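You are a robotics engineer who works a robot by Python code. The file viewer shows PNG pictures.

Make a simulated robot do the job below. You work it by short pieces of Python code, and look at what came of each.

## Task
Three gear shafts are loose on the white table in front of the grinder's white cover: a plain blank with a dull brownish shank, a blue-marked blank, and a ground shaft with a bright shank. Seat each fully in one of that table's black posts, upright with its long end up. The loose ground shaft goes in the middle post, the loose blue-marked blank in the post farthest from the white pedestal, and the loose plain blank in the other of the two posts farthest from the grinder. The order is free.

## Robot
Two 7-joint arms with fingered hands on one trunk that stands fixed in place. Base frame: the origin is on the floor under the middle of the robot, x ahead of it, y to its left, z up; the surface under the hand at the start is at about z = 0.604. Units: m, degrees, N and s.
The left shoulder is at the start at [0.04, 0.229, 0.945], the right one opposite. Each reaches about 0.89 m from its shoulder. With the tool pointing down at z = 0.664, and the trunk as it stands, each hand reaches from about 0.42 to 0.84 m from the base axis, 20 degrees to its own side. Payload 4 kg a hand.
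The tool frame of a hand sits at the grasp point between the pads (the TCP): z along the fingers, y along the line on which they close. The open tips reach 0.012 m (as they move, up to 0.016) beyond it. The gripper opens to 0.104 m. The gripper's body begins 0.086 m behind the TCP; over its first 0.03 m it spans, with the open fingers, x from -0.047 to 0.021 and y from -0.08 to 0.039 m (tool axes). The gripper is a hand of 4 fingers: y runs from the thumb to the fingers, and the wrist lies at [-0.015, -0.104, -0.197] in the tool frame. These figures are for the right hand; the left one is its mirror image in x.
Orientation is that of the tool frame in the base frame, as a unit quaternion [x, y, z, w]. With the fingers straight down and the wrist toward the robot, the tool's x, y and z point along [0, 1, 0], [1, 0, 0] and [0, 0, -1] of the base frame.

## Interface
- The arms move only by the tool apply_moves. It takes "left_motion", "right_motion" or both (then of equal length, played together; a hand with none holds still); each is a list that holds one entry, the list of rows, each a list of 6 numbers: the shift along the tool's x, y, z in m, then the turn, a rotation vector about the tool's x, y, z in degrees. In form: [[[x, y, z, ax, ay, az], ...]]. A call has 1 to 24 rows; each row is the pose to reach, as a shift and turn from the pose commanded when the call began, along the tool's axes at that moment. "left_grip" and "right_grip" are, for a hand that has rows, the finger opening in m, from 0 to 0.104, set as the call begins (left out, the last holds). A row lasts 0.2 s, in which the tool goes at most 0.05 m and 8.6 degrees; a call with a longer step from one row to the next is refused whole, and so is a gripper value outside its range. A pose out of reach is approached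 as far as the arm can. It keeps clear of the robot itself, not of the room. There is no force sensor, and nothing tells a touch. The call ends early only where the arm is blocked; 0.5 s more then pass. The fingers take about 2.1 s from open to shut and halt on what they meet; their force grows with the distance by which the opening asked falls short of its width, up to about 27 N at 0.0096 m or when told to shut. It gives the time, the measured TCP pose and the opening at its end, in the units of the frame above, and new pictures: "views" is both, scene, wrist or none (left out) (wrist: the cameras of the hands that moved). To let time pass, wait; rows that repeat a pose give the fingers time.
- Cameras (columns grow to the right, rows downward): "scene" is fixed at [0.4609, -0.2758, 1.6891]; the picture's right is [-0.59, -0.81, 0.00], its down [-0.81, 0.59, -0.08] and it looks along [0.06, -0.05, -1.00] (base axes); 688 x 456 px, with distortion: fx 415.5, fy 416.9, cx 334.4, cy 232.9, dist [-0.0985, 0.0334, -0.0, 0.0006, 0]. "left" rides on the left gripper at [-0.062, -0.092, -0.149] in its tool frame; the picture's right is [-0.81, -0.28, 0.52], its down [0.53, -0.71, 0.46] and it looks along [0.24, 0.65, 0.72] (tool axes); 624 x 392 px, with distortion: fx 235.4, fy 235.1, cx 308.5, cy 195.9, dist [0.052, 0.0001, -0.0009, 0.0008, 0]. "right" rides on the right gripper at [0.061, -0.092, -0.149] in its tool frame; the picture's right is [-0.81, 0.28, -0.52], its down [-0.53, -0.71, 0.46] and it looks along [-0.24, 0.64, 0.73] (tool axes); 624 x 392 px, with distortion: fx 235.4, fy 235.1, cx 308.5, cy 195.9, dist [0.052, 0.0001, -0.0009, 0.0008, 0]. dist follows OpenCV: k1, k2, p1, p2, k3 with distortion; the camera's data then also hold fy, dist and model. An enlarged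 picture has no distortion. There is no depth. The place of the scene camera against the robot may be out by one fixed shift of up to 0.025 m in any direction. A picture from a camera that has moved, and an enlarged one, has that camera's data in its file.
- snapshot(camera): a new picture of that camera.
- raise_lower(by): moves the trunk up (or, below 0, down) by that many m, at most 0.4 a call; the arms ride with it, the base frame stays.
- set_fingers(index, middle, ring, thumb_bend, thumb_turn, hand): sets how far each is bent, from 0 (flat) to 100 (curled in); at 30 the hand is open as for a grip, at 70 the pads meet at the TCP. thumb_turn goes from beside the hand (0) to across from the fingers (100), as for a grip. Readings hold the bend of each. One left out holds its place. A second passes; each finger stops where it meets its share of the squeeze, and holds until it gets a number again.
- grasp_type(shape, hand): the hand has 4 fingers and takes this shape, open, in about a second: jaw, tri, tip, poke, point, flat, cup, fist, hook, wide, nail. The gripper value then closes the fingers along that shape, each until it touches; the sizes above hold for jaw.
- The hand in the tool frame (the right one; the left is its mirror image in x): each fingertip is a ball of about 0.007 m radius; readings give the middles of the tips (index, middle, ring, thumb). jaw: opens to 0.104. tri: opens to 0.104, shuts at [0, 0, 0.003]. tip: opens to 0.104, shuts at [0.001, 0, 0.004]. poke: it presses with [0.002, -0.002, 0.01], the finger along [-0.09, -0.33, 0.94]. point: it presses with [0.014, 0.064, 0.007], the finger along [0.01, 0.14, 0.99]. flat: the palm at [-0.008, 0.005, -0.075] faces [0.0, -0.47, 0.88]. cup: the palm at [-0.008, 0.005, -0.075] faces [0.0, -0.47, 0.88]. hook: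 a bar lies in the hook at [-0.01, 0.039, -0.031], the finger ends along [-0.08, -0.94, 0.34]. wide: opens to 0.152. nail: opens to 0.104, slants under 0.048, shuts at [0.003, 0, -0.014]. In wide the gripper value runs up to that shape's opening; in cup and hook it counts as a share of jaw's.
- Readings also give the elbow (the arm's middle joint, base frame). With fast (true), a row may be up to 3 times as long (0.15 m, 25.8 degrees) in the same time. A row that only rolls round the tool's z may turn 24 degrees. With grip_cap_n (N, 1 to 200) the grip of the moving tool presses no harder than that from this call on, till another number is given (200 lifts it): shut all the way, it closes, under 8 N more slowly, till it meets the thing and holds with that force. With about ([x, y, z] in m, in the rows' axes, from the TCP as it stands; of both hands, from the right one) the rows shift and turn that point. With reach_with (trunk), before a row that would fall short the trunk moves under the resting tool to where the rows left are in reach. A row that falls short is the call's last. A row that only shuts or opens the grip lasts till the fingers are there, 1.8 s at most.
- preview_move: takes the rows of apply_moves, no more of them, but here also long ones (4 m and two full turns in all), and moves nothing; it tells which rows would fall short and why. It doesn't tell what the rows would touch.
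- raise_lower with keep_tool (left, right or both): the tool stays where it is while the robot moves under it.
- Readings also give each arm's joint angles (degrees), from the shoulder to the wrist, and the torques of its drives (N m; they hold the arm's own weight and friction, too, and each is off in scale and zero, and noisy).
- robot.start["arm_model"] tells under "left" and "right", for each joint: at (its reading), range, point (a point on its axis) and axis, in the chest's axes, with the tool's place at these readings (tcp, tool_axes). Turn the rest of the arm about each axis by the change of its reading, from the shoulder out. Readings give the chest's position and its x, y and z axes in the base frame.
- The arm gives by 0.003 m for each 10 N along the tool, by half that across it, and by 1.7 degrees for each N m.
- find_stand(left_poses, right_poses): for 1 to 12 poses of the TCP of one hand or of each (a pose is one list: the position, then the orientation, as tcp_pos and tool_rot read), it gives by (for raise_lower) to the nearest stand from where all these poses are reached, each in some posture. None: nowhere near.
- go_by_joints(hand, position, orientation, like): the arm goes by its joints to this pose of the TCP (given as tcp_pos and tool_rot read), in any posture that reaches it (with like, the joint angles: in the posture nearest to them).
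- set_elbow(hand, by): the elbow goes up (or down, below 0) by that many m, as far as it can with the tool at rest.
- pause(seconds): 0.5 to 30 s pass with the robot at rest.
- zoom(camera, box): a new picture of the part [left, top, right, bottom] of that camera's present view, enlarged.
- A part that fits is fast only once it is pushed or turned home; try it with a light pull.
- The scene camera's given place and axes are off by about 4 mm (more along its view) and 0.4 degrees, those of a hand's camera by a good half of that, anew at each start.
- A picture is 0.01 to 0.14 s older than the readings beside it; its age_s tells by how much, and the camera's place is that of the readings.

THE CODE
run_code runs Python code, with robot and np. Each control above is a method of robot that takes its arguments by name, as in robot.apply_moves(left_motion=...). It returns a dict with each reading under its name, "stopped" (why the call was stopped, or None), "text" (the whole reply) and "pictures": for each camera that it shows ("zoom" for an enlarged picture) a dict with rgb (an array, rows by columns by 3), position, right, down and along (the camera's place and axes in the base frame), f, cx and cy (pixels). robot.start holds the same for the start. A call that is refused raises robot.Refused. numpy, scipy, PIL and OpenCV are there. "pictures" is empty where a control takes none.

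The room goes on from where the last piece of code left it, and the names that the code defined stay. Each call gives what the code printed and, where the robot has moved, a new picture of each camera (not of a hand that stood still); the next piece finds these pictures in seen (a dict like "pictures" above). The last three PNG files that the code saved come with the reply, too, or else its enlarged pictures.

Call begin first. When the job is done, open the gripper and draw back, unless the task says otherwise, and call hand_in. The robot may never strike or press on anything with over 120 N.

Request:
begin()

```text
The code runs in /workdir/runs/start0.
time_s: 0.0
left_tcp_pos: [0.6303, -0.0344, 0.9759]
left_tool_rot: [0.707, 0.707, -0.001, -0.001]
left_gripper_width: 0.1036
left_shape: jaw
left_bend: [30.0, 30.0, 30.0, 30.0, 97.0]
left_fingertips: [[-0.006, 0.0584, 0.0026], [0.0116, 0.0592, 0.0043], [0.0281, 0.0602, 0.0], [0.0, -0.0588, 0.002]]
left_joint angles: [84.4, -13.2, -26.6, 68.3, 11.8, -115.0, 32.7]
left_joint torques: [19.53, -1.17, 1.77, 5.68, -0.22, 0.34, 0.04]
left_elbow: [0.3735, 0.1365, 0.9402]
right_tcp_pos: [0.3395, -0.4594, 0.9653]
right_tool_rot: [0.708, 0.707, 0.0, 0.001]
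right_gripper_width: 0.1037
right_shape: jaw
right_bend: [30.0, 30.0, 30.0, 30.0, 97.0]
right_fingertips: [[0.006, 0.0581, 0.0034], [-0.0108, 0.0592, 0.0037], [-0.0287, 0.0587, 0.0001], [-0.0002, -0.0596, 0.002]]
right_joint angles: [8.3, 79.0, 48.6, 121.8, 91.5, -110.9, 25.1]
right_joint torques: [7.17, 15.2, 4.59, -2.26, -0.21, 0.66, 0.15]
right_elbow: [0.0665, -0.5723, 0.9046]
trunk travel left (down, up): [-0.15, 0.357]
chest position: [0.0106, -0.0, 0.946]
chest axes: [[0.9999, 0.0004, -0.0135], [-0.0004, 1.0, 0.0], [0.0135, 0.0, 0.9999]]
at 0 s; pictures: scene, right, left
```

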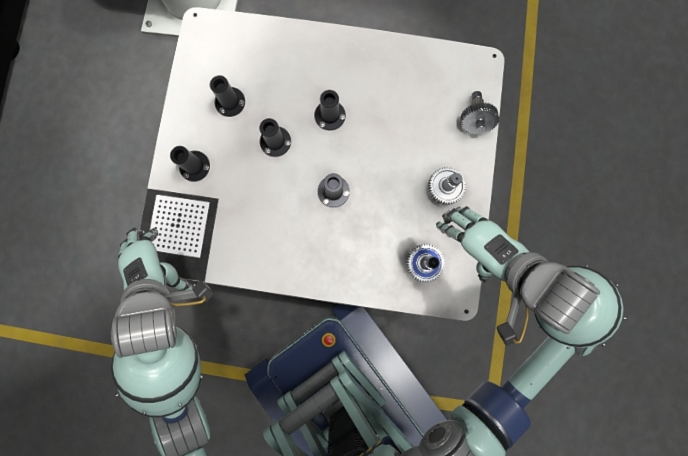

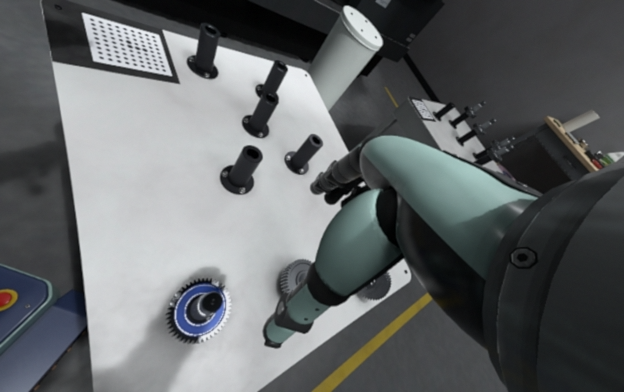

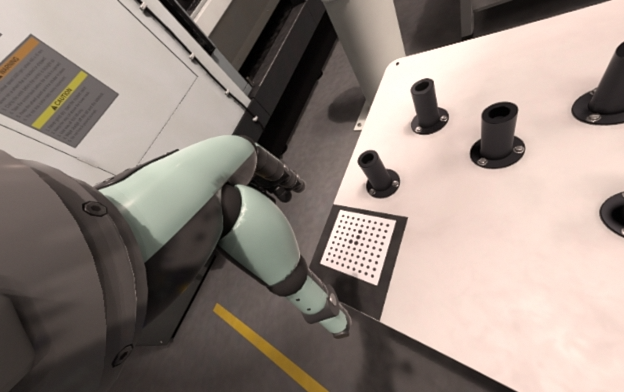

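```python
import numpy as np, cv2
from PIL import Image
print(robot.start.keys())
for k,v in robot.start['pictures'].items():
    print(k,{a:b for a,b in v.items() if a!='rgb'})
print(robot.start['arm_model'])
r=robot.zoom(camera='scene',box=[380,70,540,180]); Image.fromarray(r['pictures']['zoom']['rgb']).save('a.png')
print({a:b for a,b in r['pictures']['zoom'].items() if a!='rgb'}, r['pictures']['zoom']['rgb'].shape)
r=robot.zoom(camera='scene',box=[370,150,530,300]); Image.fromarray(r['pictures']['zoom']['rgb']).save('b.png')
r=robot.zoom(camera='scene',box=[150,50,380,230]); Image.fromarray(r['pictures']['zoom']['rgb']).save('c.png')
```

```text
dict_keys(['stopped', 'text', 'time_s', 'left_tcp_pos', 'left_tool_rot', 'left_gripper_width', 'left_shape', 'left_bend', 'left_fingertips', 'left_joint angles', 'left_joint torques', 'left_elbow', 'right_tcp_pos', 'right_tool_rot', 'right_gripper_width', 'right_shape', 'right_bend', 'right_fingertips', 'right_joint angles', 'right_joint torques', 'right_elbow', 'trunk travel left (down, up)', 'chest position', 'chest axes', 'pictures', 'arm_model'])
scene {'position': array([ 0.4609, -0.2758,  1.6891]), 'right': array([-0.5877, -0.8091,  0.    ]), 'down': array([-0.8065,  0.5858, -0.0797]), 'along': array([ 0.0645, -0.0468, -0.9968]), 'f': 415.5, 'cx': 334.4, 'cy': 232.9, 'fy': 416.9, 'dist': array([-0.0985,  0.0334, -0.    ,  0.0006,  0.    ]), 'model': 'radial', 'age_s': 0.095}
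right {'position': array([ 0.2456, -0.3968,  1.1153]), 'right': array([ 0.2742, -0.8108,  0.5171]), 'down': array([-0.7149, -0.5315, -0.4543]), 'along': array([ 0.6432, -0.2452, -0.7253]), 'f': 235.4, 'cx': 308.5, 'cy': 195.9, 'fy': 235.1, 'dist': array([ 0.052 ,  0.0001, -0.0009,  0.0008,  0.    ]), 'model': 'radial', 'age_s': 0.035}
left {'position': array([ 0.5369, -0.0945,  1.1242]), 'right': array([-0.2746, -0.8102, -0.5178]), 'down': array([-0.7153,  0.5319, -0.4531]), 'along': array([ 0.6426,  0.2459, -0.7257]), 'f': 235.4, 'cx': 308.5, 'cy': 195.9, 'fy': 235.1, 'dist': array([ 0.052 ,  0.0001, -0.0009,  0.0008,  0.    ]), 'model': 'radial', 'age_s': 0.035}
{'left': {'at': [84.39, -13.19, -26.58, 68.33, 11.79, -115.05, 32.71], 'range': [[-66.0, 170.0], [-23.0, 147.0], [-147.0, 147.0], [2.0, 144.0], [-164.0, 164.0], [-115.0, 115.0], [-172.0, 172.0]], 'point': [[0.0273, 0.158, 0.0007], [0.0273, 0.2289, 0.0007], [0.1276, 0.2054, -0.0078], [0.3607, 0.1371, -0.0002], [0.4221, 0.0861, 0.0687], [0.4937, -0.0188, 0.2416], [0.528, -0.0188, 0.1985]], 'axis': [[0.0, -1.0, 0.0], [0.0844, 0.0, 0.9964], [-0.9701, 0.2283, 0.0821], [-0.2412, -0.8707, -0.4286], [-0.3338, 0.4891, -0.8058], [-0.4222, -0.8419, -0.3361], [-0.6222, -0.0005, 0.7829]], 'slides': [False, False, False, False, False, False, False], 'tcp': [0.6032, -0.0337, 0.0471], 'tool_axes': [[-0.001, 1.0, -0.0002], [0.9997, 0.001, 0.0258], [0.0258, -0.0002, -0.9997]]}, 'right': {'at': [8.35, 79.04, 48.56, 121.8, 91.5, -110.92, 25.08], 'range': [[-66.0, 170.0], [-23.0, 147.0], [-147.0, 147.0], [2.0, 144.0], [-164.0, 164.0], [-115.0, 115.0], [-172.0, 172.0]], 'point': [[0.0273, -0.1579, 0.0007], [0.0273, -0.2289, 0.0007], [0.0304, -0.3303, -0.0187], [0.054, -0.5714, -0.0386], [0.1078, -0.5591, 0.0512], [0.2023, -0.4741, 0.224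], [0.2365, -0.4742, 0.181]], 'axis': [[0.0, -1.0, 0.0], [-0.9874, 0.0, -0.1585], [0.0301, -0.9818, -0.1876], [-0.8432, -0.1258, 0.5228], [0.4404, 0.3962, 0.8056], [0.3304, -0.9059, 0.2649], [0.6225, -0.0018, -0.7826]], 'slides': [False, False, False, False, False, False, False], 'tcp': [0.3119, -0.4595, 0.0296], 'tool_axes': [[0.0014, 1.0, -0.0012], [0.9997, -0.0014, 0.0261], [0.0261, -0.0012, -0.9997]]}}
{'position': array([ 0.4609, -0.2758,  1.6891]), 'right': array([-0.5877, -0.8091,  0.    ]), 'down': array([-0.8065,  0.5858, -0.0797]), 'along': array([ 0.0645, -0.0468, -0.9968]), 'f': 1627.4, 'cx': -162.7, 'cy': 659.2, 'age_s': 0.095} (452, 688, 3)
at 0 s; pictures: a.png, b.png, c.png
```

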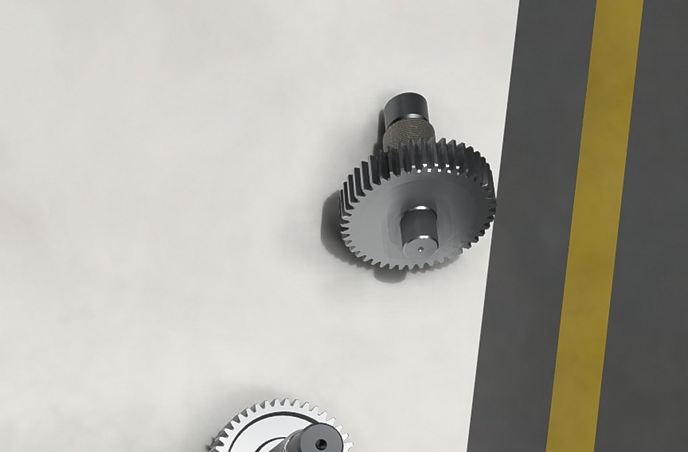

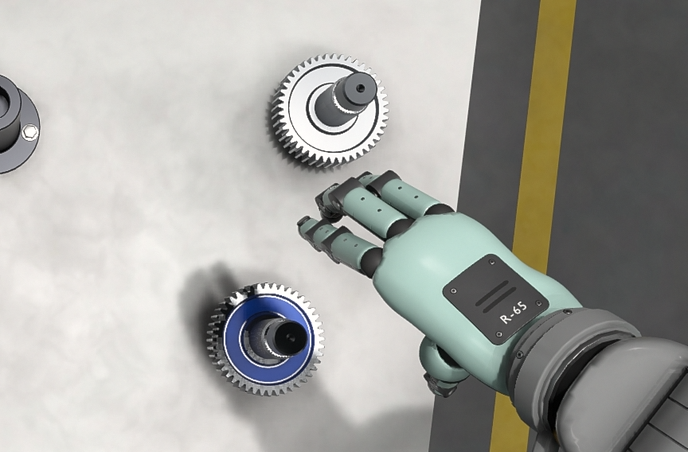

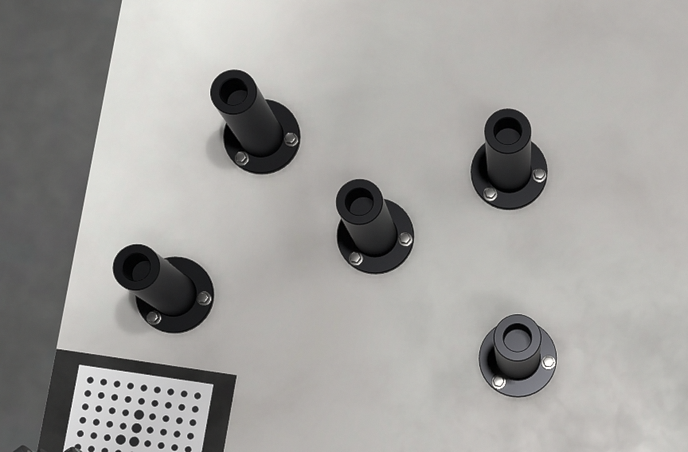

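```python
def Z(cam,box,name=None):
    r=robot.zoom(camera=cam,box=box); p=r['pictures']['zoom']
    if name: Image.fromarray(p['rgb']).save(name)
    return p
za=Z('scene',[425,75,535,150],'a.png')
zb=Z('right',[140,250,260,360],'b.png')
zc=Z('right',[400,80,540,180],'c.png')
```

```text
at 0 s; pictures: a.png, b.png, c.png
```

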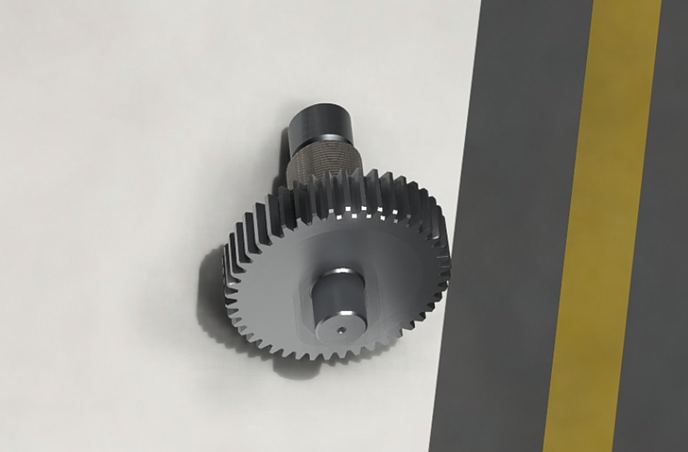

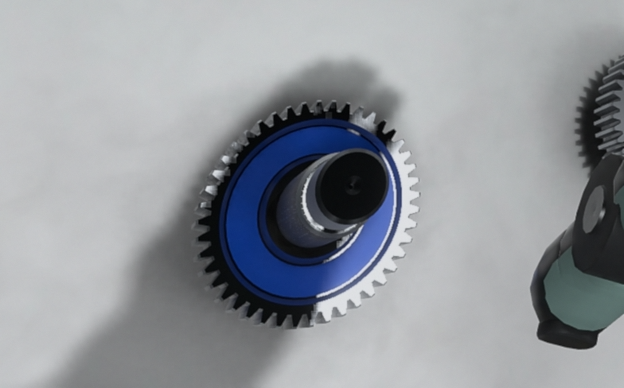

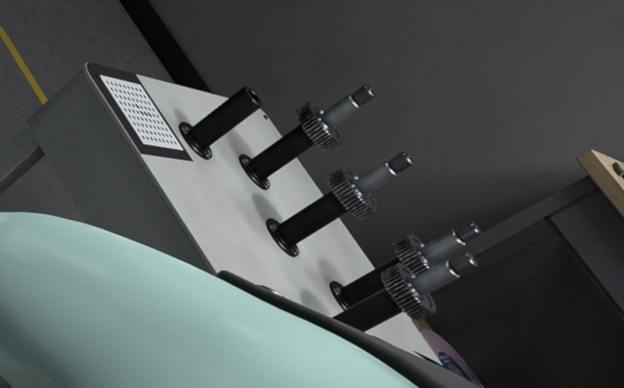

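```python
from scipy.spatial.transform import Rotation as Rot
np.set_printoptions(precision=4,suppress=True)
def camR(p): return np.array([p['right'],p['down'],p['along']]).T
def Kof(p): return np.array([[p['f'],0,p['cx']],[0,p.get('fy',p['f']),p['cy']],[0,0,1.]])
def ray(p,uv):
    d=np.array(p.get('dist',np.zeros(5)),float)
    n=cv2.undistortPoints(np.array([[uv]],float),Kof(p),d)[0,0]
    v=camR(p)@np.array([n[0],n[1],1.]); return np.array(p['position']),v/np.linalg.norm(v)
def onz(p,uv,z):
    o,v=ray(p,uv); return o+v*(z-o[2])/v[2]
def proj(p,X):
    X=np.atleast_2d(X); Xc=(X-p['position'])@np.linalg.inv(camR(p)).T
    d=np.array(p.get('dist',np.zeros(5)),float)
    uv,_=cv2.projectPoints(Xc.astype(float),np.zeros(3),np.zeros(3),Kof(p),d); return uv[:,0]
def tri(obs):
    A=np.zeros((3,3));b=np.zeros(3);rs=[]
    for p,uv in obs:
        o,v=ray(p,uv);M=np.eye(3)-np.outer(v,v);A+=M;b+=M@o;rs.append((o,M))
    X=np.linalg.solve(A,b); return X,[float(np.linalg.norm(M@(X-o))) for o,M in rs]
S0=robot.start['pictures']
zp=Z('scene',[150,50,380,230])
for n,b,t in [('A',(261,136),(233,91)),('B',(175,294),(136,266)),('M',(375,235),(359,201)),('P',(509,173),(507,131)),('Bl',(517,357),(517,337))]:
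    print(n,onz(zp,b,0.608),onz(zp,t,0.72))
z1=Z('right',[170,10,340,200],'a.png')
z2=Z('left',[340,60,540,210],'b.png')
z3=Z('scene',[395,155,495,295],'c.png')
```

```text
A [ 0.9882 -0.3056  0.608 ] [ 0.9876 -0.3063  0.72  ]
B [ 0.8977 -0.1287  0.608 ] [ 0.8979 -0.1288  0.72  ]
M [ 0.8233 -0.3429  0.608 ] [ 0.8229 -0.3429  0.72  ]
P [ 0.7935 -0.5024  0.608 ] [ 0.7947 -0.5023  0.72  ]
Bl [ 0.6227 -0.3893  0.608 ] [ 0.6219 -0.3891  0.72  ]
at 0 s; pictures: a.png, b.png, c.png
```

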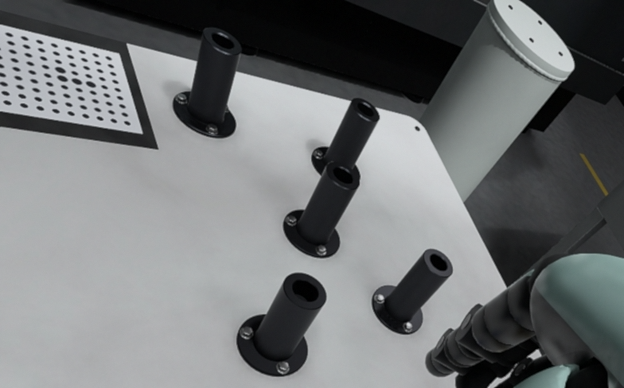

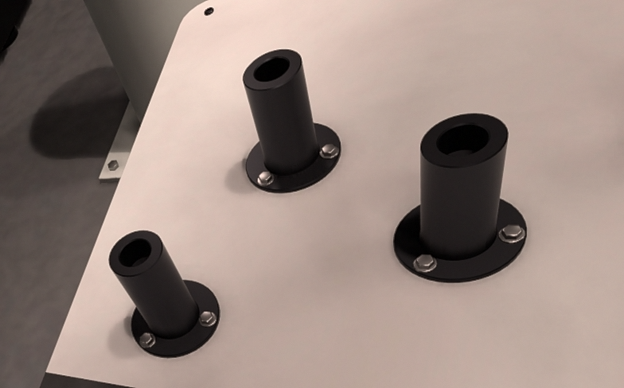

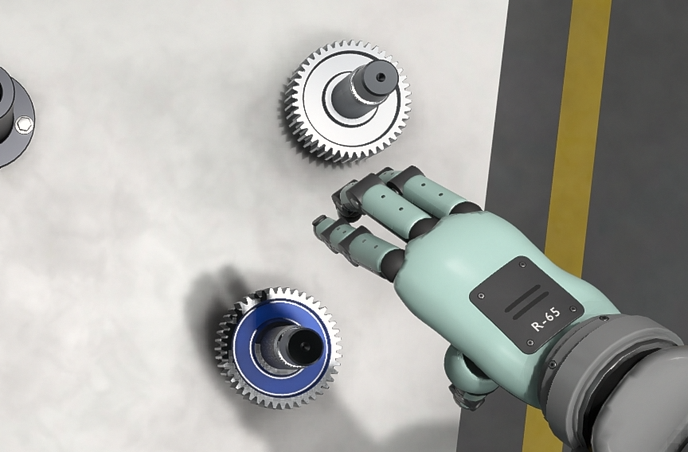

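```python
for n,obs in [('A',[(zp,(233,91)),(z1,(364,109)),(z2,(272,69))]),('B',[(zp,(136,266)),(z1,(222,41)),(z2,(135,253))]),('M',[(zp,(359,201)),(z1,(343,177)),(z2,(463,139))]),('P',[(zp,(507,131)),(z1,(438,262))]),('Bl',[(zp,(517,337)),(z1,(305,291))])]:
    print(n,tri(obs), tri(obs[1:]) if len(obs)>2 else '')
print('blue top',tri([(z3,(305,347)),(zb,(353,185))]))
print('blue ring',tri([(z3,(280,348)),(zb,(309,211))]))
for z in (0.66,0.665,0.67):
    print(z,onz(z3,(280,348),z),onz(z3,(349,100),z), np.linalg.norm(onz(z3,(219,348),z)-onz(z3,(342,348),z)))
for z in (0.75,0.76,0.77,0.78):
    print(z,onz(z3,(305,347),z),onz(z3,(380,77),z), np.linalg.norm(onz(z3,(363,77),z)-onz(z3,(398,77),z)))
print(onz(za,(341,330),0.665),onz(za,(320,118),0.62))
for c in [(184,8),(505,50),(478,322)]: print(onz(S0['scene'],c,0.604))
```

```text
A (array([ 0.9886, -0.2989,  0.7154]), [0.007630553692641413, 0.00604735401272321, 0.0020241835956272512]) (array([ 0.9811, -0.2941,  0.72  ]), [0.0004469981142654277, 0.0004469981142654073])
B (array([ 0.8968, -0.1192,  0.7167]), [0.009517021210995846, 0.005933193761762254, 0.0038648060605899546]) (array([ 0.8916, -0.1153,  0.7202]), [0.00013807625151562752, 0.00013807625151573925])
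M (array([ 0.8244, -0.3367,  0.7112]), [0.006966033304384396, 0.005813438467890542, 0.0017111677226371053]) (array([ 0.8191, -0.3319,  0.7154]), [0.0007511381876441686, 0.0007511381876443889])
P (array([ 0.7969, -0.4989,  0.7127]), [0.005028874789286749, 0.005028874789286764]) 
Bl (array([ 0.6216, -0.3825,  0.7101]), [0.007924630015612808, 0.007924630015612761]) 
blue top (array([ 0.3267, -0.4626,  0.7014]), [0.009307072466565232, 0.009307072466565201])
blue ring (array([ 0.3254, -0.462 ,  0.6149]), [0.010413101517331522, 0.010413101517331378])
0.66 [ 0.3335 -0.464   0.66  ] [ 0.457 -0.625  0.66 ] 0.09533679081400374
0.665 [ 0.3341 -0.4631  0.665 ] [ 0.457  -0.6233  0.665 ] 0.09487358611662737
0.67 [ 0.3347 -0.4621  0.67  ] [ 0.457  -0.6216  0.67  ] 0.09441038141925095
0.75 [ 0.3348 -0.4622  0.75  ] [ 0.4576 -0.6227  0.75  ] 0.025165215783115685
0.76 [ 0.3361 -0.4603  0.76  ] [ 0.4576 -0.619   0.76  ] 0.02489724415301123
0.77 [ 0.3375 -0.4583  0.77  ] [ 0.4576 -0.6153  0.77  ] 0.02462927252290653
0.78 [ 0.3388 -0.4563  0.78  ] [ 0.4577 -0.6116  0.78  ] 0.024361300892802102
[ 0.521  -0.7838  0.665 ] [ 0.6097 -0.8601  0.62  ]
[ 1.3025 -0.3563  0.604 ]
[ 0.6653 -1.0163  0.604 ]
[ 0.1219 -0.4936  0.604 ]
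at 0 s; pictures: none, as the robot has not moved
```

```python
import time
ST=dict(robot.start)
def upd(r):
    for k,v in r.items():
        if k not in('pictures',): ST[k]=v
    return r
def pose(h): return np.array(ST[h+'_tcp_pos'],float),Rot.from_quat(ST[h+'_tool_rot'])
def ori(head,tilt,hand='right'):
    # y horizontal; z tilted from straight down by tilt toward heading 'head'
    h=np.array([np.cos(np.radians(head)),np.sin(np.radians(head)),0]);u=np.array([0,0,1.]);t=np.radians(tilt)
    z=h*np.sin(t)-u*np.cos(t); x=h*np.cos(t)+u*np.sin(t)
    if hand=='left': x=-x
    return Rot.from_matrix(np.array([x,np.cross(z,x),z]).T)
def rows_to(p0,R0,p,R,step=0.03,rstep=6,nmin=1):
    d=R0.inv().apply(p-p0); rv=(R0.inv()*R).as_rotvec(degrees=True)
    n=max(nmin,int(np.ceil(max(np.linalg.norm(d)/step,np.linalg.norm(rv)/rstep))))
    return [list(map(float,np.r_[d*i/n,rv*i/n])) for i in range(1,n+1)]
def show(h):
    p,R=pose(h); print(h,'t',ST['time_s'],'p',p,'z',R.apply([0,0,1]),'y',R.apply([0,1,0]),'w',ST[h+'_gripper_width'],'q',ST[h+'_joint angles'],'elb',ST[h+'_elbow'],'stop',ST['stopped'])
def move(h,p=None,R=None,step=0.03,rstep=6,quiet=False,**kw):
    p0,R0=pose(h); p=p0 if p is None else np.array(p,float); R=R0 if R is None else R
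    n=len(rows_to(p0,R0,p,R,step,rstep)); k=int(np.ceil(n/24))
    rv=(R0.inv()*R).as_rotvec()
    for i in range(1,k+1):
        pi=p0+(p-p0)*i/k; Ri=R0*Rot.from_rotvec(rv*i/k)
        rows=rows_to(*pose(h),pi,Ri,step,rstep)
        if len(rows)>24: rows=rows_to(*pose(h),pi,Ri,step*1.15,rstep*1.15)
        r=upd(robot.apply_moves(**{h+'_motion':[rows]},**kw))
        if r['stopped'] or np.linalg.norm(pose(h)[0]-pi)>0.012:
            print('!!',r['text'][:400]);break
    if not quiet: show(h)
    return r
def prev(h,wps):
    p0,R0=pose(h)
    rows=[list(map(float,np.r_[R0.inv().apply(np.array(p)-p0),(R0.inv()*R).as_rotvec(degrees=True)])) for p,R in wps]
    r=robot.preview_move(**{h+'_motion':[rows]}); print(r['text']); return r
print(ori(90,0).as_quat(), ori(90,0).as_matrix())
for name,p,heads in [('blue',[0.33,-0.451,0.72],(0,30,60,90)),('ground',[0.452,-0.612,0.72],(0,30,60)),('Bl',[0.617,-0.377,0.82],(0,30,60)),('M',[0.819,-0.332,0.82],(0,30,60)),('P',[0.789,-0.49,0.82],(0,20,40))]:
    for hd in heads:
        print(name,hd,end=': '); prev('right',[(np.array(p)+[0,0,0.1],ori(hd,45)),(p,ori(hd,45))])
```

```text
[0.7071 0.7071 0.     0.    ] [[ 0.  1.  0.]
 [ 1.  0.  0.]
 [ 0.  0. -1.]]
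blue 0: right hand would fall short: row 1, 2 (row 1: joint 4 at its end (1 is at the shoulder); short by 0.076 m and 51.0 degrees; the last pose is in reach with the trunk moved by 0.1 m; with reach_with the robot looks for a place from which the rows are in reach)
right fingertips at the last pose, as now bent (base frame): [[0.333, -0.509, 0.722], [0.321, -0.51, 0.71], [0.307, -0.51, 0.7], [0.328, -0.392, 0.719]]
blue 30: right hand would fall short: row 1, 2 (row 1: joint 4 at its end (1 is at the shoulder); short by 0.036 m and 18.0 degrees; the last pose is in reach with the trunk moved by 0.05 m; with reach_with the robot looks for a place from which the rows are in reach)
right fingertips at the last pose, as now bent (base frame): [[0.361, -0.499, 0.722], [0.352, -0.505, 0.71], [0.339, -0.512, 0.7], [0.298, -0.4, 0.719]]
blue 60: every row is in reach
right fingertips at the last pose, as now bent (base frame): [[0.38, -0.475, 0.722], [0.375, -0.485, 0.71], [0.368, -0.498, 0.7], [0.276, -0.421, 0.719]]
blue 90: every row is in reach
right fingertips at the last pose, as now bent (base frame): [[0.384, -0.445, 0.722], [0.385, -0.456, 0.71], [0.385, -0.471, 0.7], [0.267, -0.45, 0.719]]
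ground 0: every row is in reach
right fingertips at the last pose, as now bent (base frame): [[0.455, -0.671, 0.722], [0.443, -0.672, 0.709], [0.429, -0.671, 0.7], [0.45, -0.554, 0.719]]
ground 30: every row is in reach
right fingertips at the last pose, as now bent (base frame): [[0.483, -0.66, 0.722], [0.474, -0.666, 0.709], [0.461, -0.674, 0.7], [0.42, -0.561, 0.719]]
ground 60: every row is in reach
right fingertips at the last pose, as now bent (base frame): [[0.502, -0.636, 0.722], [0.497, -0.646, 0.709], [0.49, -0.659, 0.7], [0.398, -0.582, 0.719]]
Bl 0: every row is in reach
right fingertips at the last pose, as now bent (base frame): [[0.62, -0.436, 0.822], [0.609, -0.437, 0.809], [0.594, -0.437, 0.8], [0.615, -0.319, 0.818]]
Bl 30: every row is in reach
right fingertips at the last pose, as now bent (base frame): [[0.648, -0.425, 0.822], [0.639, -0.431, 0.809], [0.626, -0.439, 0.8], [0.585, -0.326, 0.818]]
Bl 60: every row is in reach
right fingertips at the last pose, as now bent (base frame): [[0.667, -0.401, 0.822], [0.662, -0.411, 0.809], [0.655, -0.424, 0.8], [0.563, -0.347, 0.819]]
M 0: right hand would fall short: row 1, 2 (row 1: joint 1, 2 at its end (1 is at the shoulder); short by 0.052 m and 10.0 degrees; another posture of the arm reaches the last pose; with reach_with the robot looks for a place from which the rows are in reach)
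right fingertips at the last pose, as now bent (base frame): [[0.822, -0.391, 0.822], [0.811, -0.392, 0.809], [0.796, -0.392, 0.8], [0.817, -0.274, 0.818]]
M 30: right hand would fall short: row 2 (row 2: joint 1, 2 at its end (1 is at the shoulder); short by 0.089 m and 0.0 degrees; another posture of the arm reaches the last pose; with reach_with the robot looks for a place from which the rows are in reach)
right fingertips at the last pose, as now bent (base frame): [[0.85, -0.38, 0.822], [0.841, -0.386, 0.809], [0.828, -0.394, 0.8], [0.787, -0.281, 0.818]]
M 60: right hand would fall short: row 1, 2 (row 1: joint 1, 2 at its end (1 is at the shoulder); short by 0.011 m and 1.0 degrees; another posture of the arm reaches the last pose; with reach_with the robot looks for a place from which the rows are in reach)
right fingertips at the last pose, as now bent (base frame): [[0.869, -0.356, 0.822], [0.864, -0.366, 0.809], [0.857, -0.379, 0.8], [0.765, -0.302, 0.818]]
P 0: right hand would fall short: row 2 (row 2: joint 1, 2 at its end (1 is at the shoulder); short by 0.031 m and 0.0 degrees; another posture of the arm reaches the last pose; with reach_with the robot looks for a place from which the rows are in reach)
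right fingertips at the last pose, as now bent (base frame): [[0.792, -0.549, 0.822], [0.781, -0.55, 0.809], [0.766, -0.55, 0.8], [0.787, -0.432, 0.818]]
P 20: every row is in reach
right fingertips at the last pose, as now bent (base frame): [[0.811, -0.543, 0.822], [0.801, -0.548, 0.809], [0.787, -0.553, 0.8], [0.767, -0.435, 0.818]]
P 40: every row is in reach
right fingertips at the last pose, as now bent (base frame): [[0.828, -0.531, 0.822], [0.82, -0.539, 0.809], [0.808, -0.549, 0.8], [0.749, -0.445, 0.818]]
at 0 s; pictures: scene
```

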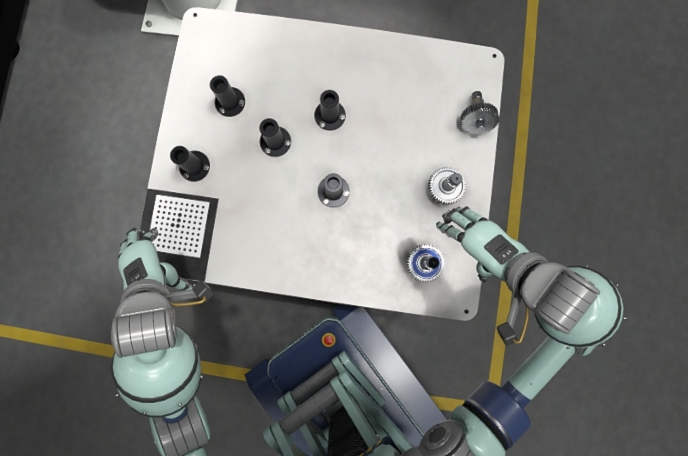

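```python
from scipy.optimize import least_squares
AM=robot.start['arm_model']
def chest():
    return np.array(ST['chest position']),np.array(ST['chest axes']).T
def fk(h,q,dz=0):
    m=AM[h];R=np.eye(3);t=np.zeros(3);pts=[];axs=[]
    for i in range(7):
        a=np.array(m['axis'][i]);a/=np.linalg.norm(a);P=np.array(m['point'][i])
        pts.append(R@P+t);axs.append(R@a)
        Ri=Rot.from_rotvec(a*np.radians(q[i]-m['at'][i])).as_matrix()
        t=R@(P-Ri@P)+t;R=R@Ri
    c,C=chest();c=c+[0,0,dz]
    return C@(R@np.array(m['tcp'])+t)+c,Rot.from_matrix(C@R@np.array(m['tool_axes']).T),np.array([C@p+c for p in pts]),np.array([C@a for a in axs])
p,R,pts,axs=fk('right',ST['right_joint angles']);print(p,R.as_quat(),pts)
def ik(h,p,R,q0,dz=0,w=1e-4):
    lo,hi=np.array(AM[h]['range']).T; q0=np.clip(q0,lo+1,hi-1)
    def f(q):
        a,b,_,_=fk(h,q,dz); return np.r_[a-p,(b*R.inv()).as_rotvec()*0.3,w*np.radians(q-q0)]
    s=least_squares(f,q0,bounds=(lo,hi),x_scale=30,max_nfev=60); return s.x,np.linalg.norm(s.fun[:6])
def iks(h,p,R,n=12,dz=0,seed=0):
    rg=np.random.default_rng(seed);lo,hi=np.array(AM[h]['range']).T;out=[]
    for i in range(n):
        q,e=ik(h,np.array(p),R,rg.uniform(lo,hi)*0.7+0.15*(lo+hi),dz)
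        if e<1e-3: out.append((min(np.min(q-lo),np.min(hi-q)),q,fk(h,q,dz)[2][3]))
    out.sort(key=lambda a:-a[0]); return out
for name,p,hd in [('M',[0.819,-0.332,0.82],20),('P',[0.789,-0.49,0.82],15),('blue',[0.33,-0.451,0.72],50),('ground',[0.452,-0.612,0.72],20)]:
    print(name)
    for m,q,e in iks('right',p,ori(hd,45)): print(round(m),q.round(0),e.round(2))
```

```text
[ 0.3231 -0.4594  0.9712] [0.7075 0.7067 0.0044 0.0046] [[ 0.038  -0.1579  0.9463]
 [ 0.038  -0.2289  0.9463]
 [ 0.0409 -0.3303  0.9268]
 [ 0.0643 -0.5714  0.9064]
 [ 0.1193 -0.5591  0.9955]
 [ 0.2161 -0.4742  1.167 ]
 [ 0.2497 -0.4742  1.1236]]
M
51 [ 82.  32. -72.  58.  31. -64. 118.] [ 0.34 -0.39  0.91]
50 [ 80.  31. -67.  58.  29. -65. 116.] [ 0.34 -0.38  0.9 ]
43 [ 66.  20. -29.  58.   4. -70.  97.] [ 0.35 -0.33  0.84]
35 [ 63.  12. -11.  58.  -9. -70.  87.] [ 0.35 -0.29  0.82]
27 [  91.   33.  -93.   58. -137.   59.  -54.] [ 0.34 -0.39  0.95]
12 [  79.   31.  -66.   58. -152.   65.  -65.] [ 0.34 -0.38  0.9 ]
1 [ 95. -22. 100.  58. -85. -31.  42.] [ 0.37 -0.13  0.97]
0 [  71.   26.  -46.   58. -164.   69.  -74.] [ 0.35 -0.36  0.87]
0 [  71.   26.  -46.   58. -164.   69.  -74.] [ 0.35 -0.36  0.87]
P
54 [ 91.  46. -92.  56.  47. -52. 117.] [ 0.3  -0.45  0.95]
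54 [ 79.  44. -66.  56.  35. -58. 108.] [ 0.3  -0.45  0.91]
52 [ 68.  37. -38.  56.  20. -63.  97.] [ 0.31 -0.42  0.86]
50 [ 64.  30. -18.  56.   7. -65.  87.] [ 0.32 -0.39  0.84]
42 [ 62.  19.   4.  56.  -8. -65.  74.] [ 0.34 -0.34  0.82]
26 [  86.   45.  -81.   56. -138.   54.  -66.] [ 0.3  -0.45  0.93]
25 [  85.   45.  -79.   56. -139.   55.  -67.] [ 0.3  -0.45  0.93]
23 [  84.   45.  -76.   56. -141.   56.  -68.] [ 0.3  -0.45  0.92]
23 [  71.    0.   46.   56.  141.   56. -130.] [ 0.37 -0.25  0.85]
16 [ 95.  -7. 100.  56. -75. -33.  29.] [ 0.38 -0.22  0.97]
0 [ -66.  145.   31.   56. -104.   32.  -47.] [ 0.31 -0.41  1.04]
0 [  67.   35.  -31.   56. -164.   64.  -86.] [ 0.31 -0.41  0.85]
blue
9 [ -16.   18.   60.  135. -117.   88. -144.] [-0.03 -0.36  0.63]
9 [ -47.   36.   57.  135. -110.   55. -129.] [-0.15 -0.45  0.75]
9 [-20.  20.  59. 135.  64. -83.  38.] [-0.06 -0.37  0.65]
9 [ 32. 124. -80. 135. 122.  19.  29.] [-0.05 -0.53  1.09]
9 [  76.  125. -104.  135. -136.   13.  -84.] [-0.13 -0.53  0.98]
9 [ 135.   29.  123.  135.  -66.  -78. -112.] [ 0.25 -0.42  1.14]
9 [  13.  127.  -71.  135.  -67.  -30. -137.] [ 0.01 -0.52  1.13]
9 [  32.  124.  -80.  135.  -58.  -19. -151.] [-0.05 -0.53  1.09]
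9 [  76.  125. -104.  135.   45.  -13.   95.] [-0.13 -0.53  0.98]
9 [  73.  125. -103.  135.   39.  -12.  102.] [-0.13 -0.53  0.99]
ground
33 [ 10.  23.  50. 111.  26. -82.  45.] [ 0.11 -0.38  0.65]
33 [ 60. 105. -84. 111.  25. -31. 139.] [-0.01 -0.57  0.98]
33 [ 68. 105. -90. 111.  27. -32. 135.] [-0.02 -0.57  0.97]
33 [ 80. 105. -99. 111.  30. -33. 130.] [-0.02 -0.57  0.95]
29 [105.  10. 118. 111. -34. -71. -59.] [ 0.36 -0.31  1.02]
23 [ -35.   59.   42.  111. -141.   52.  -88.] [-0.04 -0.53  0.8 ]
23 [ 71.   0.  92. 111. -16. -88. -24.] [ 0.36 -0.26  0.83]
15 [  83.  106. -102.  111. -149.   34.  -52.] [-0.03 -0.57  0.95]
11 [  -5.  119.  -43.  111.  -11.  -27. -161.] [ 0.07 -0.54  1.09]
10 [-56.  68.  51. 111.  38. -43. 108.] [-0.04 -0.56  0.87]
10 [  10.   23.   50.  111. -154.   82. -135.] [ 0.11 -0.38  0.65]
8 [  54.  105.  -79.  111. -156.   30.  -38.] [-0.01 -0.57  0.99]
at 0 s; pictures: none, as the robot has not moved
```

```python
r=upd(robot.raise_lower(by=0.06)); print(r['text'])
tp=np.array([0.50,-0.47,1.0]);tR=ori(30,45)
sol=iks('right',tp,tR)
for m,q,e in sol: print(round(m),q.round(0),e.round(2))
```

```text
time_s: 1.3
left_tcp_pos: [0.6286, -0.0342, 1.0344]
left_tool_rot: [0.707, 0.707, -0.002, -0.001]
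left_gripper_width: 0.1036
left_shape: jaw
left_bend: [30.0, 30.0, 30.0, 30.0, 97.0]
left_fingertips: [[-0.006, 0.0584, 0.0026], [0.0116, 0.0592, 0.0043], [0.0281, 0.0602, 0.0], [0.0, -0.0588, 0.002]]
left_joint angles: [84.2, -13.0, -26.7, 68.8, 11.9, -115.3, 32.9]
left_joint torques: [19.77, -1.27, 2.13, 5.28, -0.16, 0.34, 0.04]
left_elbow: [0.3738, 0.1369, 0.9978]
right_tcp_pos: [0.3386, -0.4601, 1.022]
right_tool_rot: [0.708, 0.707, -0.001, 0.0]
right_gripper_width: 0.1037
right_shape: jaw
right_bend: [30.0, 30.0, 30.0, 30.0, 97.0]
right_fingertips: [[0.006, 0.0581, 0.0034], [-0.0108, 0.0592, 0.0037], [-0.0287, 0.0587, 0.0001], [-0.0002, -0.0596, 0.002]]
right_joint angles: [8.2, 78.8, 48.9, 122.0, 91.4, -111.3, 25.0]
right_joint torques: [7.08, 15.32, 4.21, -1.69, -0.15, 0.68, 0.2]
right_elbow: [0.0621, -0.5705, 0.9618]
trunk travel left (down, up): [-0.21, 0.297]
chest position: [0.0139, 0.0001, 1.004]
chest axes: [[0.9999, 0.0004, -0.0138], [-0.0004, 1.0, 0.0002], [0.0138, -0.0002, 0.9999]]
23 [ -20.   85.   47.  121. -119.   74.  -77.] [ 0.06 -0.57  0.99]
23 [  42.  100.  -24.  121. -115.   62.  -70.] [ 0.03 -0.57  1.06]
23 [-17.  85.  44. 121.  61. -75. 103.] [ 0.06 -0.57  0.99]
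23 [  78.   94.  -55.  121. -117.   69.  -74.] [ 0.04 -0.57  1.02]
23 [ 54.  97. -34. 121.  64. -66. 108.] [ 0.04 -0.57  1.04]
23 [ 82.  94. -59. 121.  63. -69. 106.] [ 0.05 -0.57  1.02]
20 [  16.  127.  -18.  121. -110.   34.  -55.] [ 0.01 -0.51  1.2 ]
13 [  31.   56.   18.  121. -135.  102.  -97.] [ 0.16 -0.52  0.86]
8 [140. -15. 115. 121. -67. -58. -44.] [ 0.27 -0.17  1.26]
0 [  41.   37.   24.  121.   29. -115.   65.] [ 0.24 -0.45  0.82]
at 1 s; pictures: scene, right, left
```

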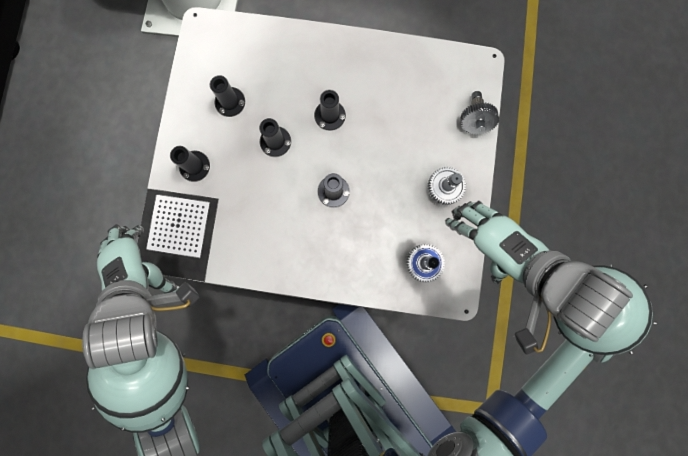

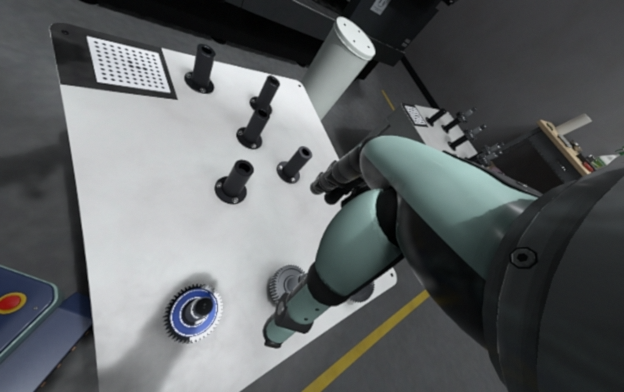

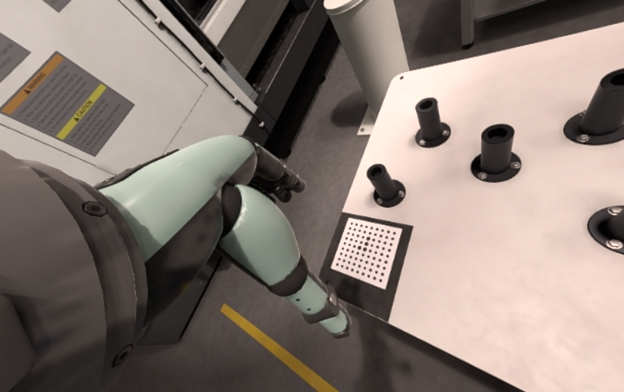

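```python
tp=np.array([0.56,-0.45,0.97]);tR=ori(30,45)
r=upd(robot.go_by_joints(hand='right',position=list(tp),orientation=list(tR.as_quat()),like=[70,75,-55,105,55,-68,108]));show('right')
print(fk('right',ST['right_joint angles'])[0])
```

```text
right t 5.6 p [ 0.5605 -0.4502  0.9702] z [ 0.6108  0.3546 -0.708 ] y [ 0.5032 -0.8642  0.0012] w 0.1036 q [56.3, 85.2, -38.4, 117.9, 53.9, -68.9, 109.6] elb [0.0944, -0.5713, 1.0077] stop None
[ 0.5473 -0.4498  0.9773]
at 6 s; pictures: scene, right
```

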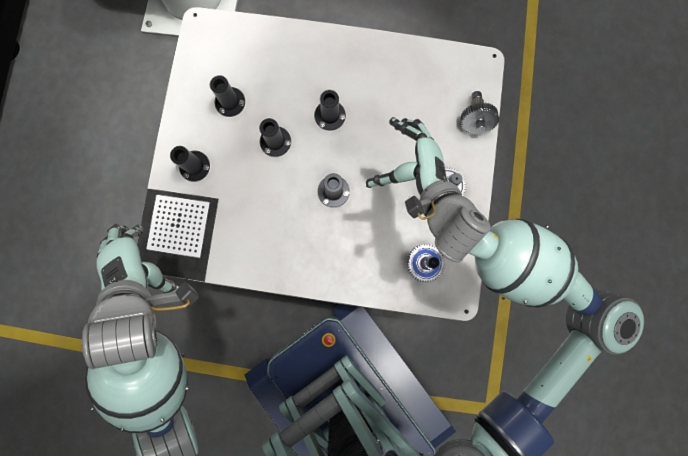

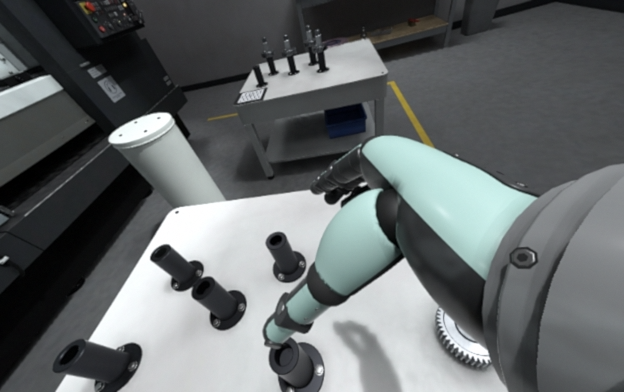

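```python
def look(cam,X,half,name=None,base=None):
    p=base or robot.snapshot(camera=cam)['pictures'][cam]
    X=np.array(X,float);H,W=p['rgb'].shape[:2]
    d=X-p['position'];dn=d/np.linalg.norm(d)
    a=np.cross(dn,p['right']);a/=np.linalg.norm(a);b=np.cross(dn,a)
    uv=proj(p,[X+half*(np.cos(t)*a+np.sin(t)*b) for t in np.linspace(0,6.28,12)])
    lo=uv.min(0);hi=uv.max(0)
    box=[int(max(0,lo[0])),int(max(0,lo[1])),int(min(W,hi[0]+1)),int(min(H,hi[1]+1))]
    z=Z(cam,box,name); z['cam']=cam; z['box']=box
    if cam!='scene': z['tcp']=pose(cam)
    return z
bc=onz(seen['scene'],(179,225),0.605)+[-0.005,0.012,0];print(bc)
s=look('scene',bc,0.11,'a.png')
l=look('left',bc,0.11,'b.png')
print({a:b for a,b in l.items() if a!='rgb'})
```

```text
[0.7859 0.0073 0.605 ]
{'position': array([ 0.5367, -0.0947,  1.1849]), 'right': array([-0.2753, -0.8102, -0.5175]), 'down': array([-0.7147,  0.5325, -0.4534]), 'along': array([ 0.6429,  0.2451, -0.7256]), 'f': 1047.3, 'cx': 48.0, 'cy': -58.2, 'age_s': 0.043, 'cam': 'left', 'box': [324, 209, 413, 297], 'tcp': (array([ 0.6297, -0.0348,  1.0357]), Rotation.from_matrix(array([[ 0.    ,  1.    , -0.0028],
                            [ 1.    ,  0.    ,  0.    ],
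                            [ 0.    , -0.0028, -1.    ]])))}
at 6 s; pictures: a.png, b.png
```

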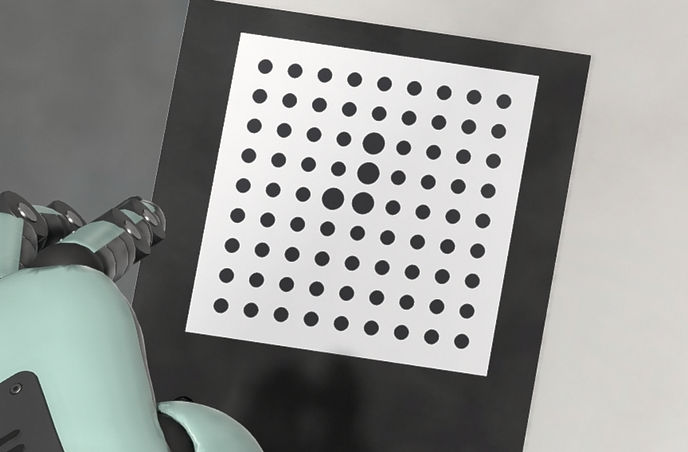

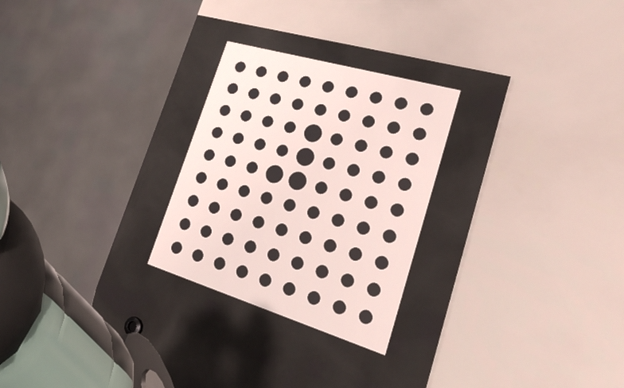

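```python
POST={'A':[0.981,-0.294],'B':[0.8916,-0.1153],'M':[0.819,-0.332],'P':[0.789,-0.490],'Bl':[0.617,-0.377]}
HM=np.array([(300,180),(350,135),(385,125),(475,155),(540,185),(640,145),(640,400),(485,400),(472,312),(405,268),(348,310),(292,350),(258,354),(256,318),(300,268),(320,212)],np.float32)
def handmask(cam,uv):
    if cam=='scene': return False
    u=uv[0] if cam=='right' else 617-uv[0]
    return cv2.pointPolygonTest(HM,(float(u),float(uv[1])),False)>=0
CAL=[];VIEW=[]
def collect(cam):
    b=robot.snapshot(camera=cam)['pictures'][cam];H,W=b['rgb'].shape[:2];vid=len(VIEW);VIEW.append((cam,b));got=[]
    off=np.array([0.005,-0.012,0]) if cam=='scene' else 0
    for n,c in list(POST.items())+[('board',bc[:2])]:
        X=np.array([c[0],c[1],0.665 if n!='board' else 0.605])+off
        if (X-b['position'])@b['along']<0.08: continue
        uv=proj(b,X)[0]
        if not(15<uv[0]<W-15 and 15<uv[1]<H-15) or handmask(cam,uv): continue
        z=look(cam,X,0.085 if n!='board' else 0.11,base=b);z['what']=n;z['vid']=vid;CAL.append(z);got.append(n)
    print(cam,vid,got)
for c in('scene','left','right'): collect(c)
for p,R in [([0.66,-0.08,0.92],ori(-55,60,'left')),([0.66,-0.10,0.78],ori(-55,85,'left')),([0.58,-0.13,0.78],ori(-80,85,'left'))]:
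    prev('left',[(p,R)])
    for m,q,e in iks('left',p,R,n=8)[:4]: print(round(m),q.round(0),e.round(2))
```

```text
scene 0 ['A', 'B', 'M', 'P', 'Bl', 'board']
left 1 ['A', 'B', 'M', 'P', 'board']
right 2 ['A', 'B', 'M', 'P', 'Bl']
every row is in reach
left fingertips at the last pose, as now bent (base frame): [[0.709, -0.05, 0.924], [0.706, -0.043, 0.909], [0.7, -0.033, 0.896], [0.611, -0.114, 0.919]]
24 [ 52.   1. -42.  96.   2. -77. 106.] [0.33 0.22 0.82]
3 [  78.   17.  -76.   96. -161.   71.  -42.] [0.37 0.3  0.95]
3 [  76.   17.  -74.   96. -161.   71.  -43.] [0.37 0.3  0.94]
0 [  72.   15.  -68.   96. -164.   73.  -48.] [0.37 0.29 0.92]
every row is in reach
left fingertips at the last pose, as now bent (base frame): [[0.708, -0.068, 0.786], [0.709, -0.067, 0.769], [0.707, -0.062, 0.753], [0.612, -0.134, 0.78]]
17 [ 52.  14. -78.  84. 147.  49.  -4.] [0.32 0.28 0.81]
10 [ 21. -13. -24.  84. -23. -23. 106.] [0.18 0.14 0.71]
0 [  63.   15.  -92.   84.  -29.  -55. -172.] [0.34 0.29 0.86]
every row is in reach
left fingertips at the last pose, as now bent (base frame): [[0.637, -0.122, 0.786], [0.638, -0.121, 0.769], [0.638, -0.116, 0.752], [0.521, -0.141, 0.78]]
36 [ 32.  13. -50.  93.   5. -19. 113.] [0.24 0.28 0.73]
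22 [ 62.  23. -93.  93. 142.  32.  13.] [0.33 0.33 0.86]
17 [  20.   -1.  -30.   93. -147.   27. -116.] [0.18 0.21 0.7 ]
14 [  21.    1.  -33.   93. -150.   25. -109.] [0.19 0.22 0.7 ]
at 6 s; pictures: scene, 053_zoom.png, 054_zoom.png, 055_zoom.png
```

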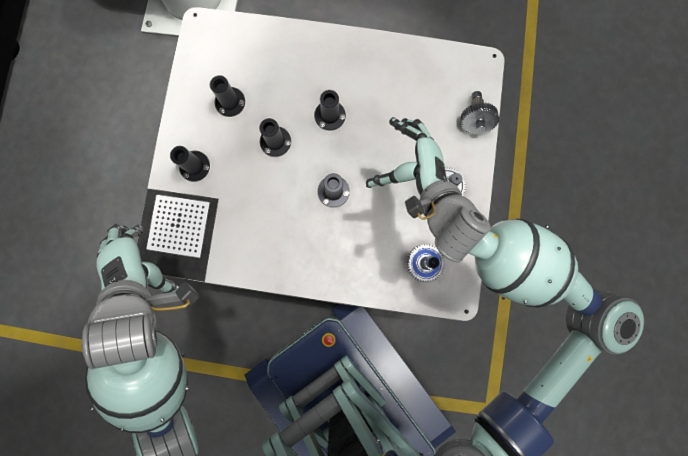

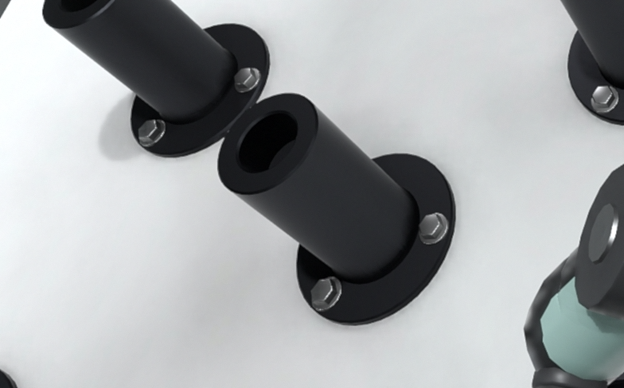

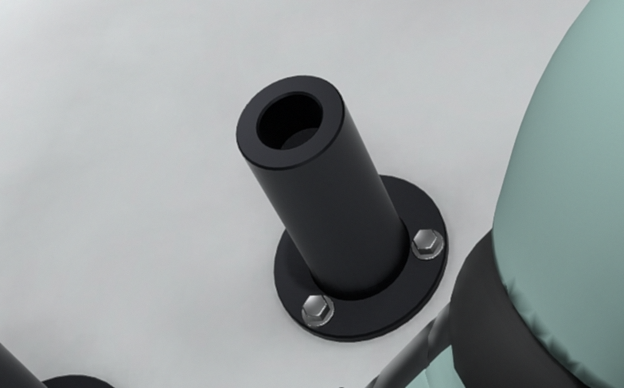

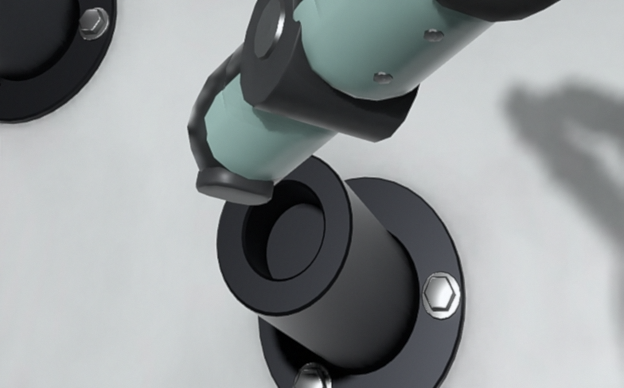

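```python
for p,R in [([0.62,-0.55,0.93],ori(70,45)),([0.72,-0.46,0.90],ori(55,35)),([0.56,-0.45,0.88],ori(60,70))]:
    move('right',p,R); collect('right')
move('left',[0.66,-0.08,0.93],ori(-55,60,'left'));collect('left')
Image.fromarray(CAL[-2]['rgb']).save('a.png')
```

```text
right t 7.5 p [ 0.6179 -0.5487  0.9292] z [ 0.2427  0.6654 -0.706 ] y [ 0.9392 -0.3434 -0.0009] w 0.1036 q [60.6, 69.4, -33.8, 62.6, 102.2, -64.9, 18.0] elb [0.1722, -0.5431, 0.9699] stop None
right 3 ['A', 'B', 'M', 'P', 'Bl', 'board']
right t 8.9 p [ 0.722  -0.4616  0.9007] z [ 0.3295  0.4674 -0.8204] y [ 0.8171 -0.5764 -0.0002] w 0.1036 q [71.5, 55.9, -48.6, 68.1, 67.1, -59.7, 52.5] elb [0.248, -0.5008, 0.9681] stop None
right 4 ['A', 'B', 'M']
right t 11.3 p [ 0.5602 -0.4507  0.8801] z [ 0.4731  0.811  -0.3442] y [ 0.864  -0.5035  0.0013] w 0.1036 q [-4.3, 61.5, 19.5, 100.5, 96.5, -38.7, 44.4] elb [0.0557, -0.539, 0.8556] stop None
right 5 ['A', 'B', 'M', 'Bl', 'board']
left t 14.8 p [ 0.6584 -0.0789  0.9325] z [ 0.498  -0.7106 -0.4971] y [0.8195 0.5731 0.0016] w 0.1039 q [54.9, 3.6, -44.4, 99.8, 3.5, -79.9, 108.7] elb [0.3362, 0.2302, 0.8354] stop None
left 6 ['A', 'M', 'board']
at 15 s; pictures: scene, right, left, a.png
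```

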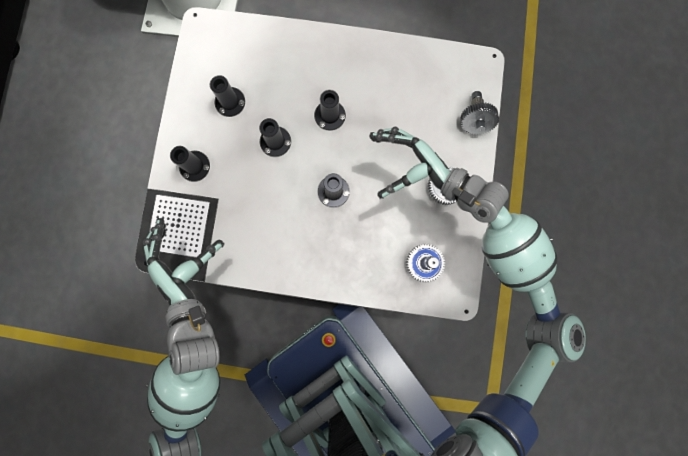

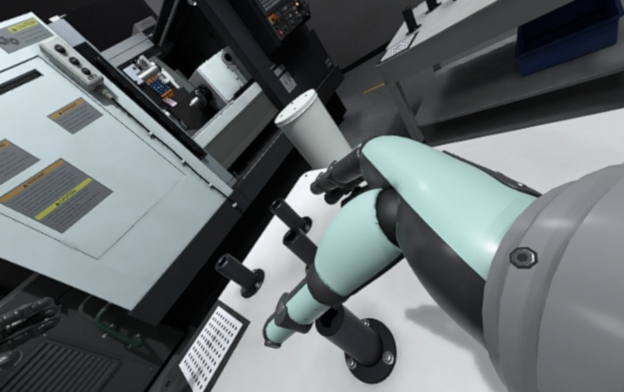

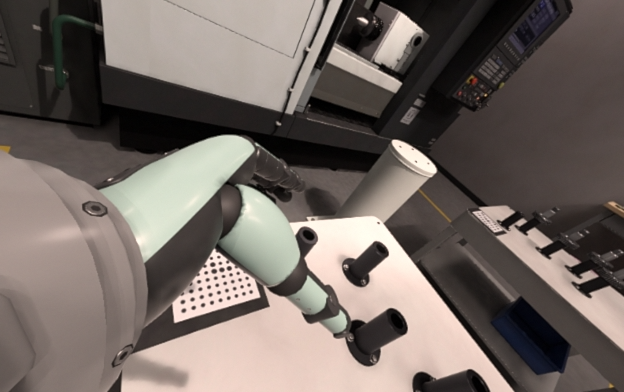

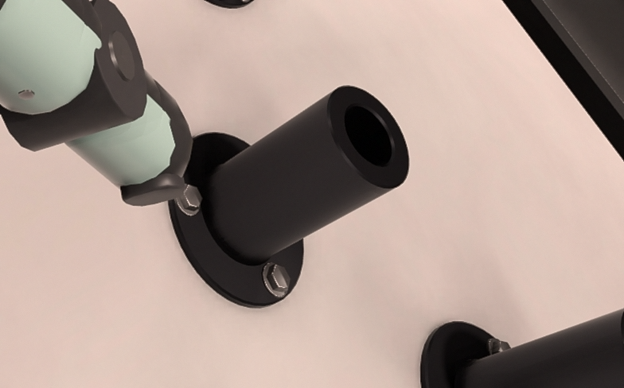

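```python
move('left',[0.63,-0.13,0.88],ori(-80,62,'left'));collect('left')
move('left',[0.62,-0.14,0.73],ori(-82,85,'left'));collect('left')
move('right',[0.50,-0.55,0.93],ori(35,45)); collect('right')
```

```text
left t 16.5 p [ 0.6298 -0.1288  0.877 ] z [ 0.1598 -0.869  -0.4683] y [0.9839 0.1785 0.0044] w 0.1039 q [52.7, 10.6, -49.5, 96.3, 25.7, -55.3, 95.3] elb [0.325, 0.2691, 0.8222] stop None
left 7 ['A', 'M', 'P', 'Bl']
left t 18.0 p [ 0.6204 -0.1392  0.7312] z [ 0.1344 -0.9871 -0.0871] y [0.9909 0.1348 0.0009] w 0.1039 q [33.9, 8.9, -50.4, 78.2, 26.1, -8.3, 91.2] elb [0.2483, 0.2592, 0.7381] stop None
left 8 ['A', 'B', 'M', 'P', 'Bl', 'board']
right t 19.7 p [ 0.4978 -0.5515  0.9304] z [ 0.5803  0.4105 -0.7034] y [ 0.5766 -0.8171 -0.0011] w 0.1036 q [-20.6, 68.9, 47.0, 112.3, 62.3, -65.7, 77.3] elb [0.0216, -0.5568, 0.9101] stop None
right 9 ['A', 'B', 'M', 'P', 'Bl']
at 20 s; pictures: scene, right, left, 104_zoom.png, 105_zoom.png, 106_zoom.png
```

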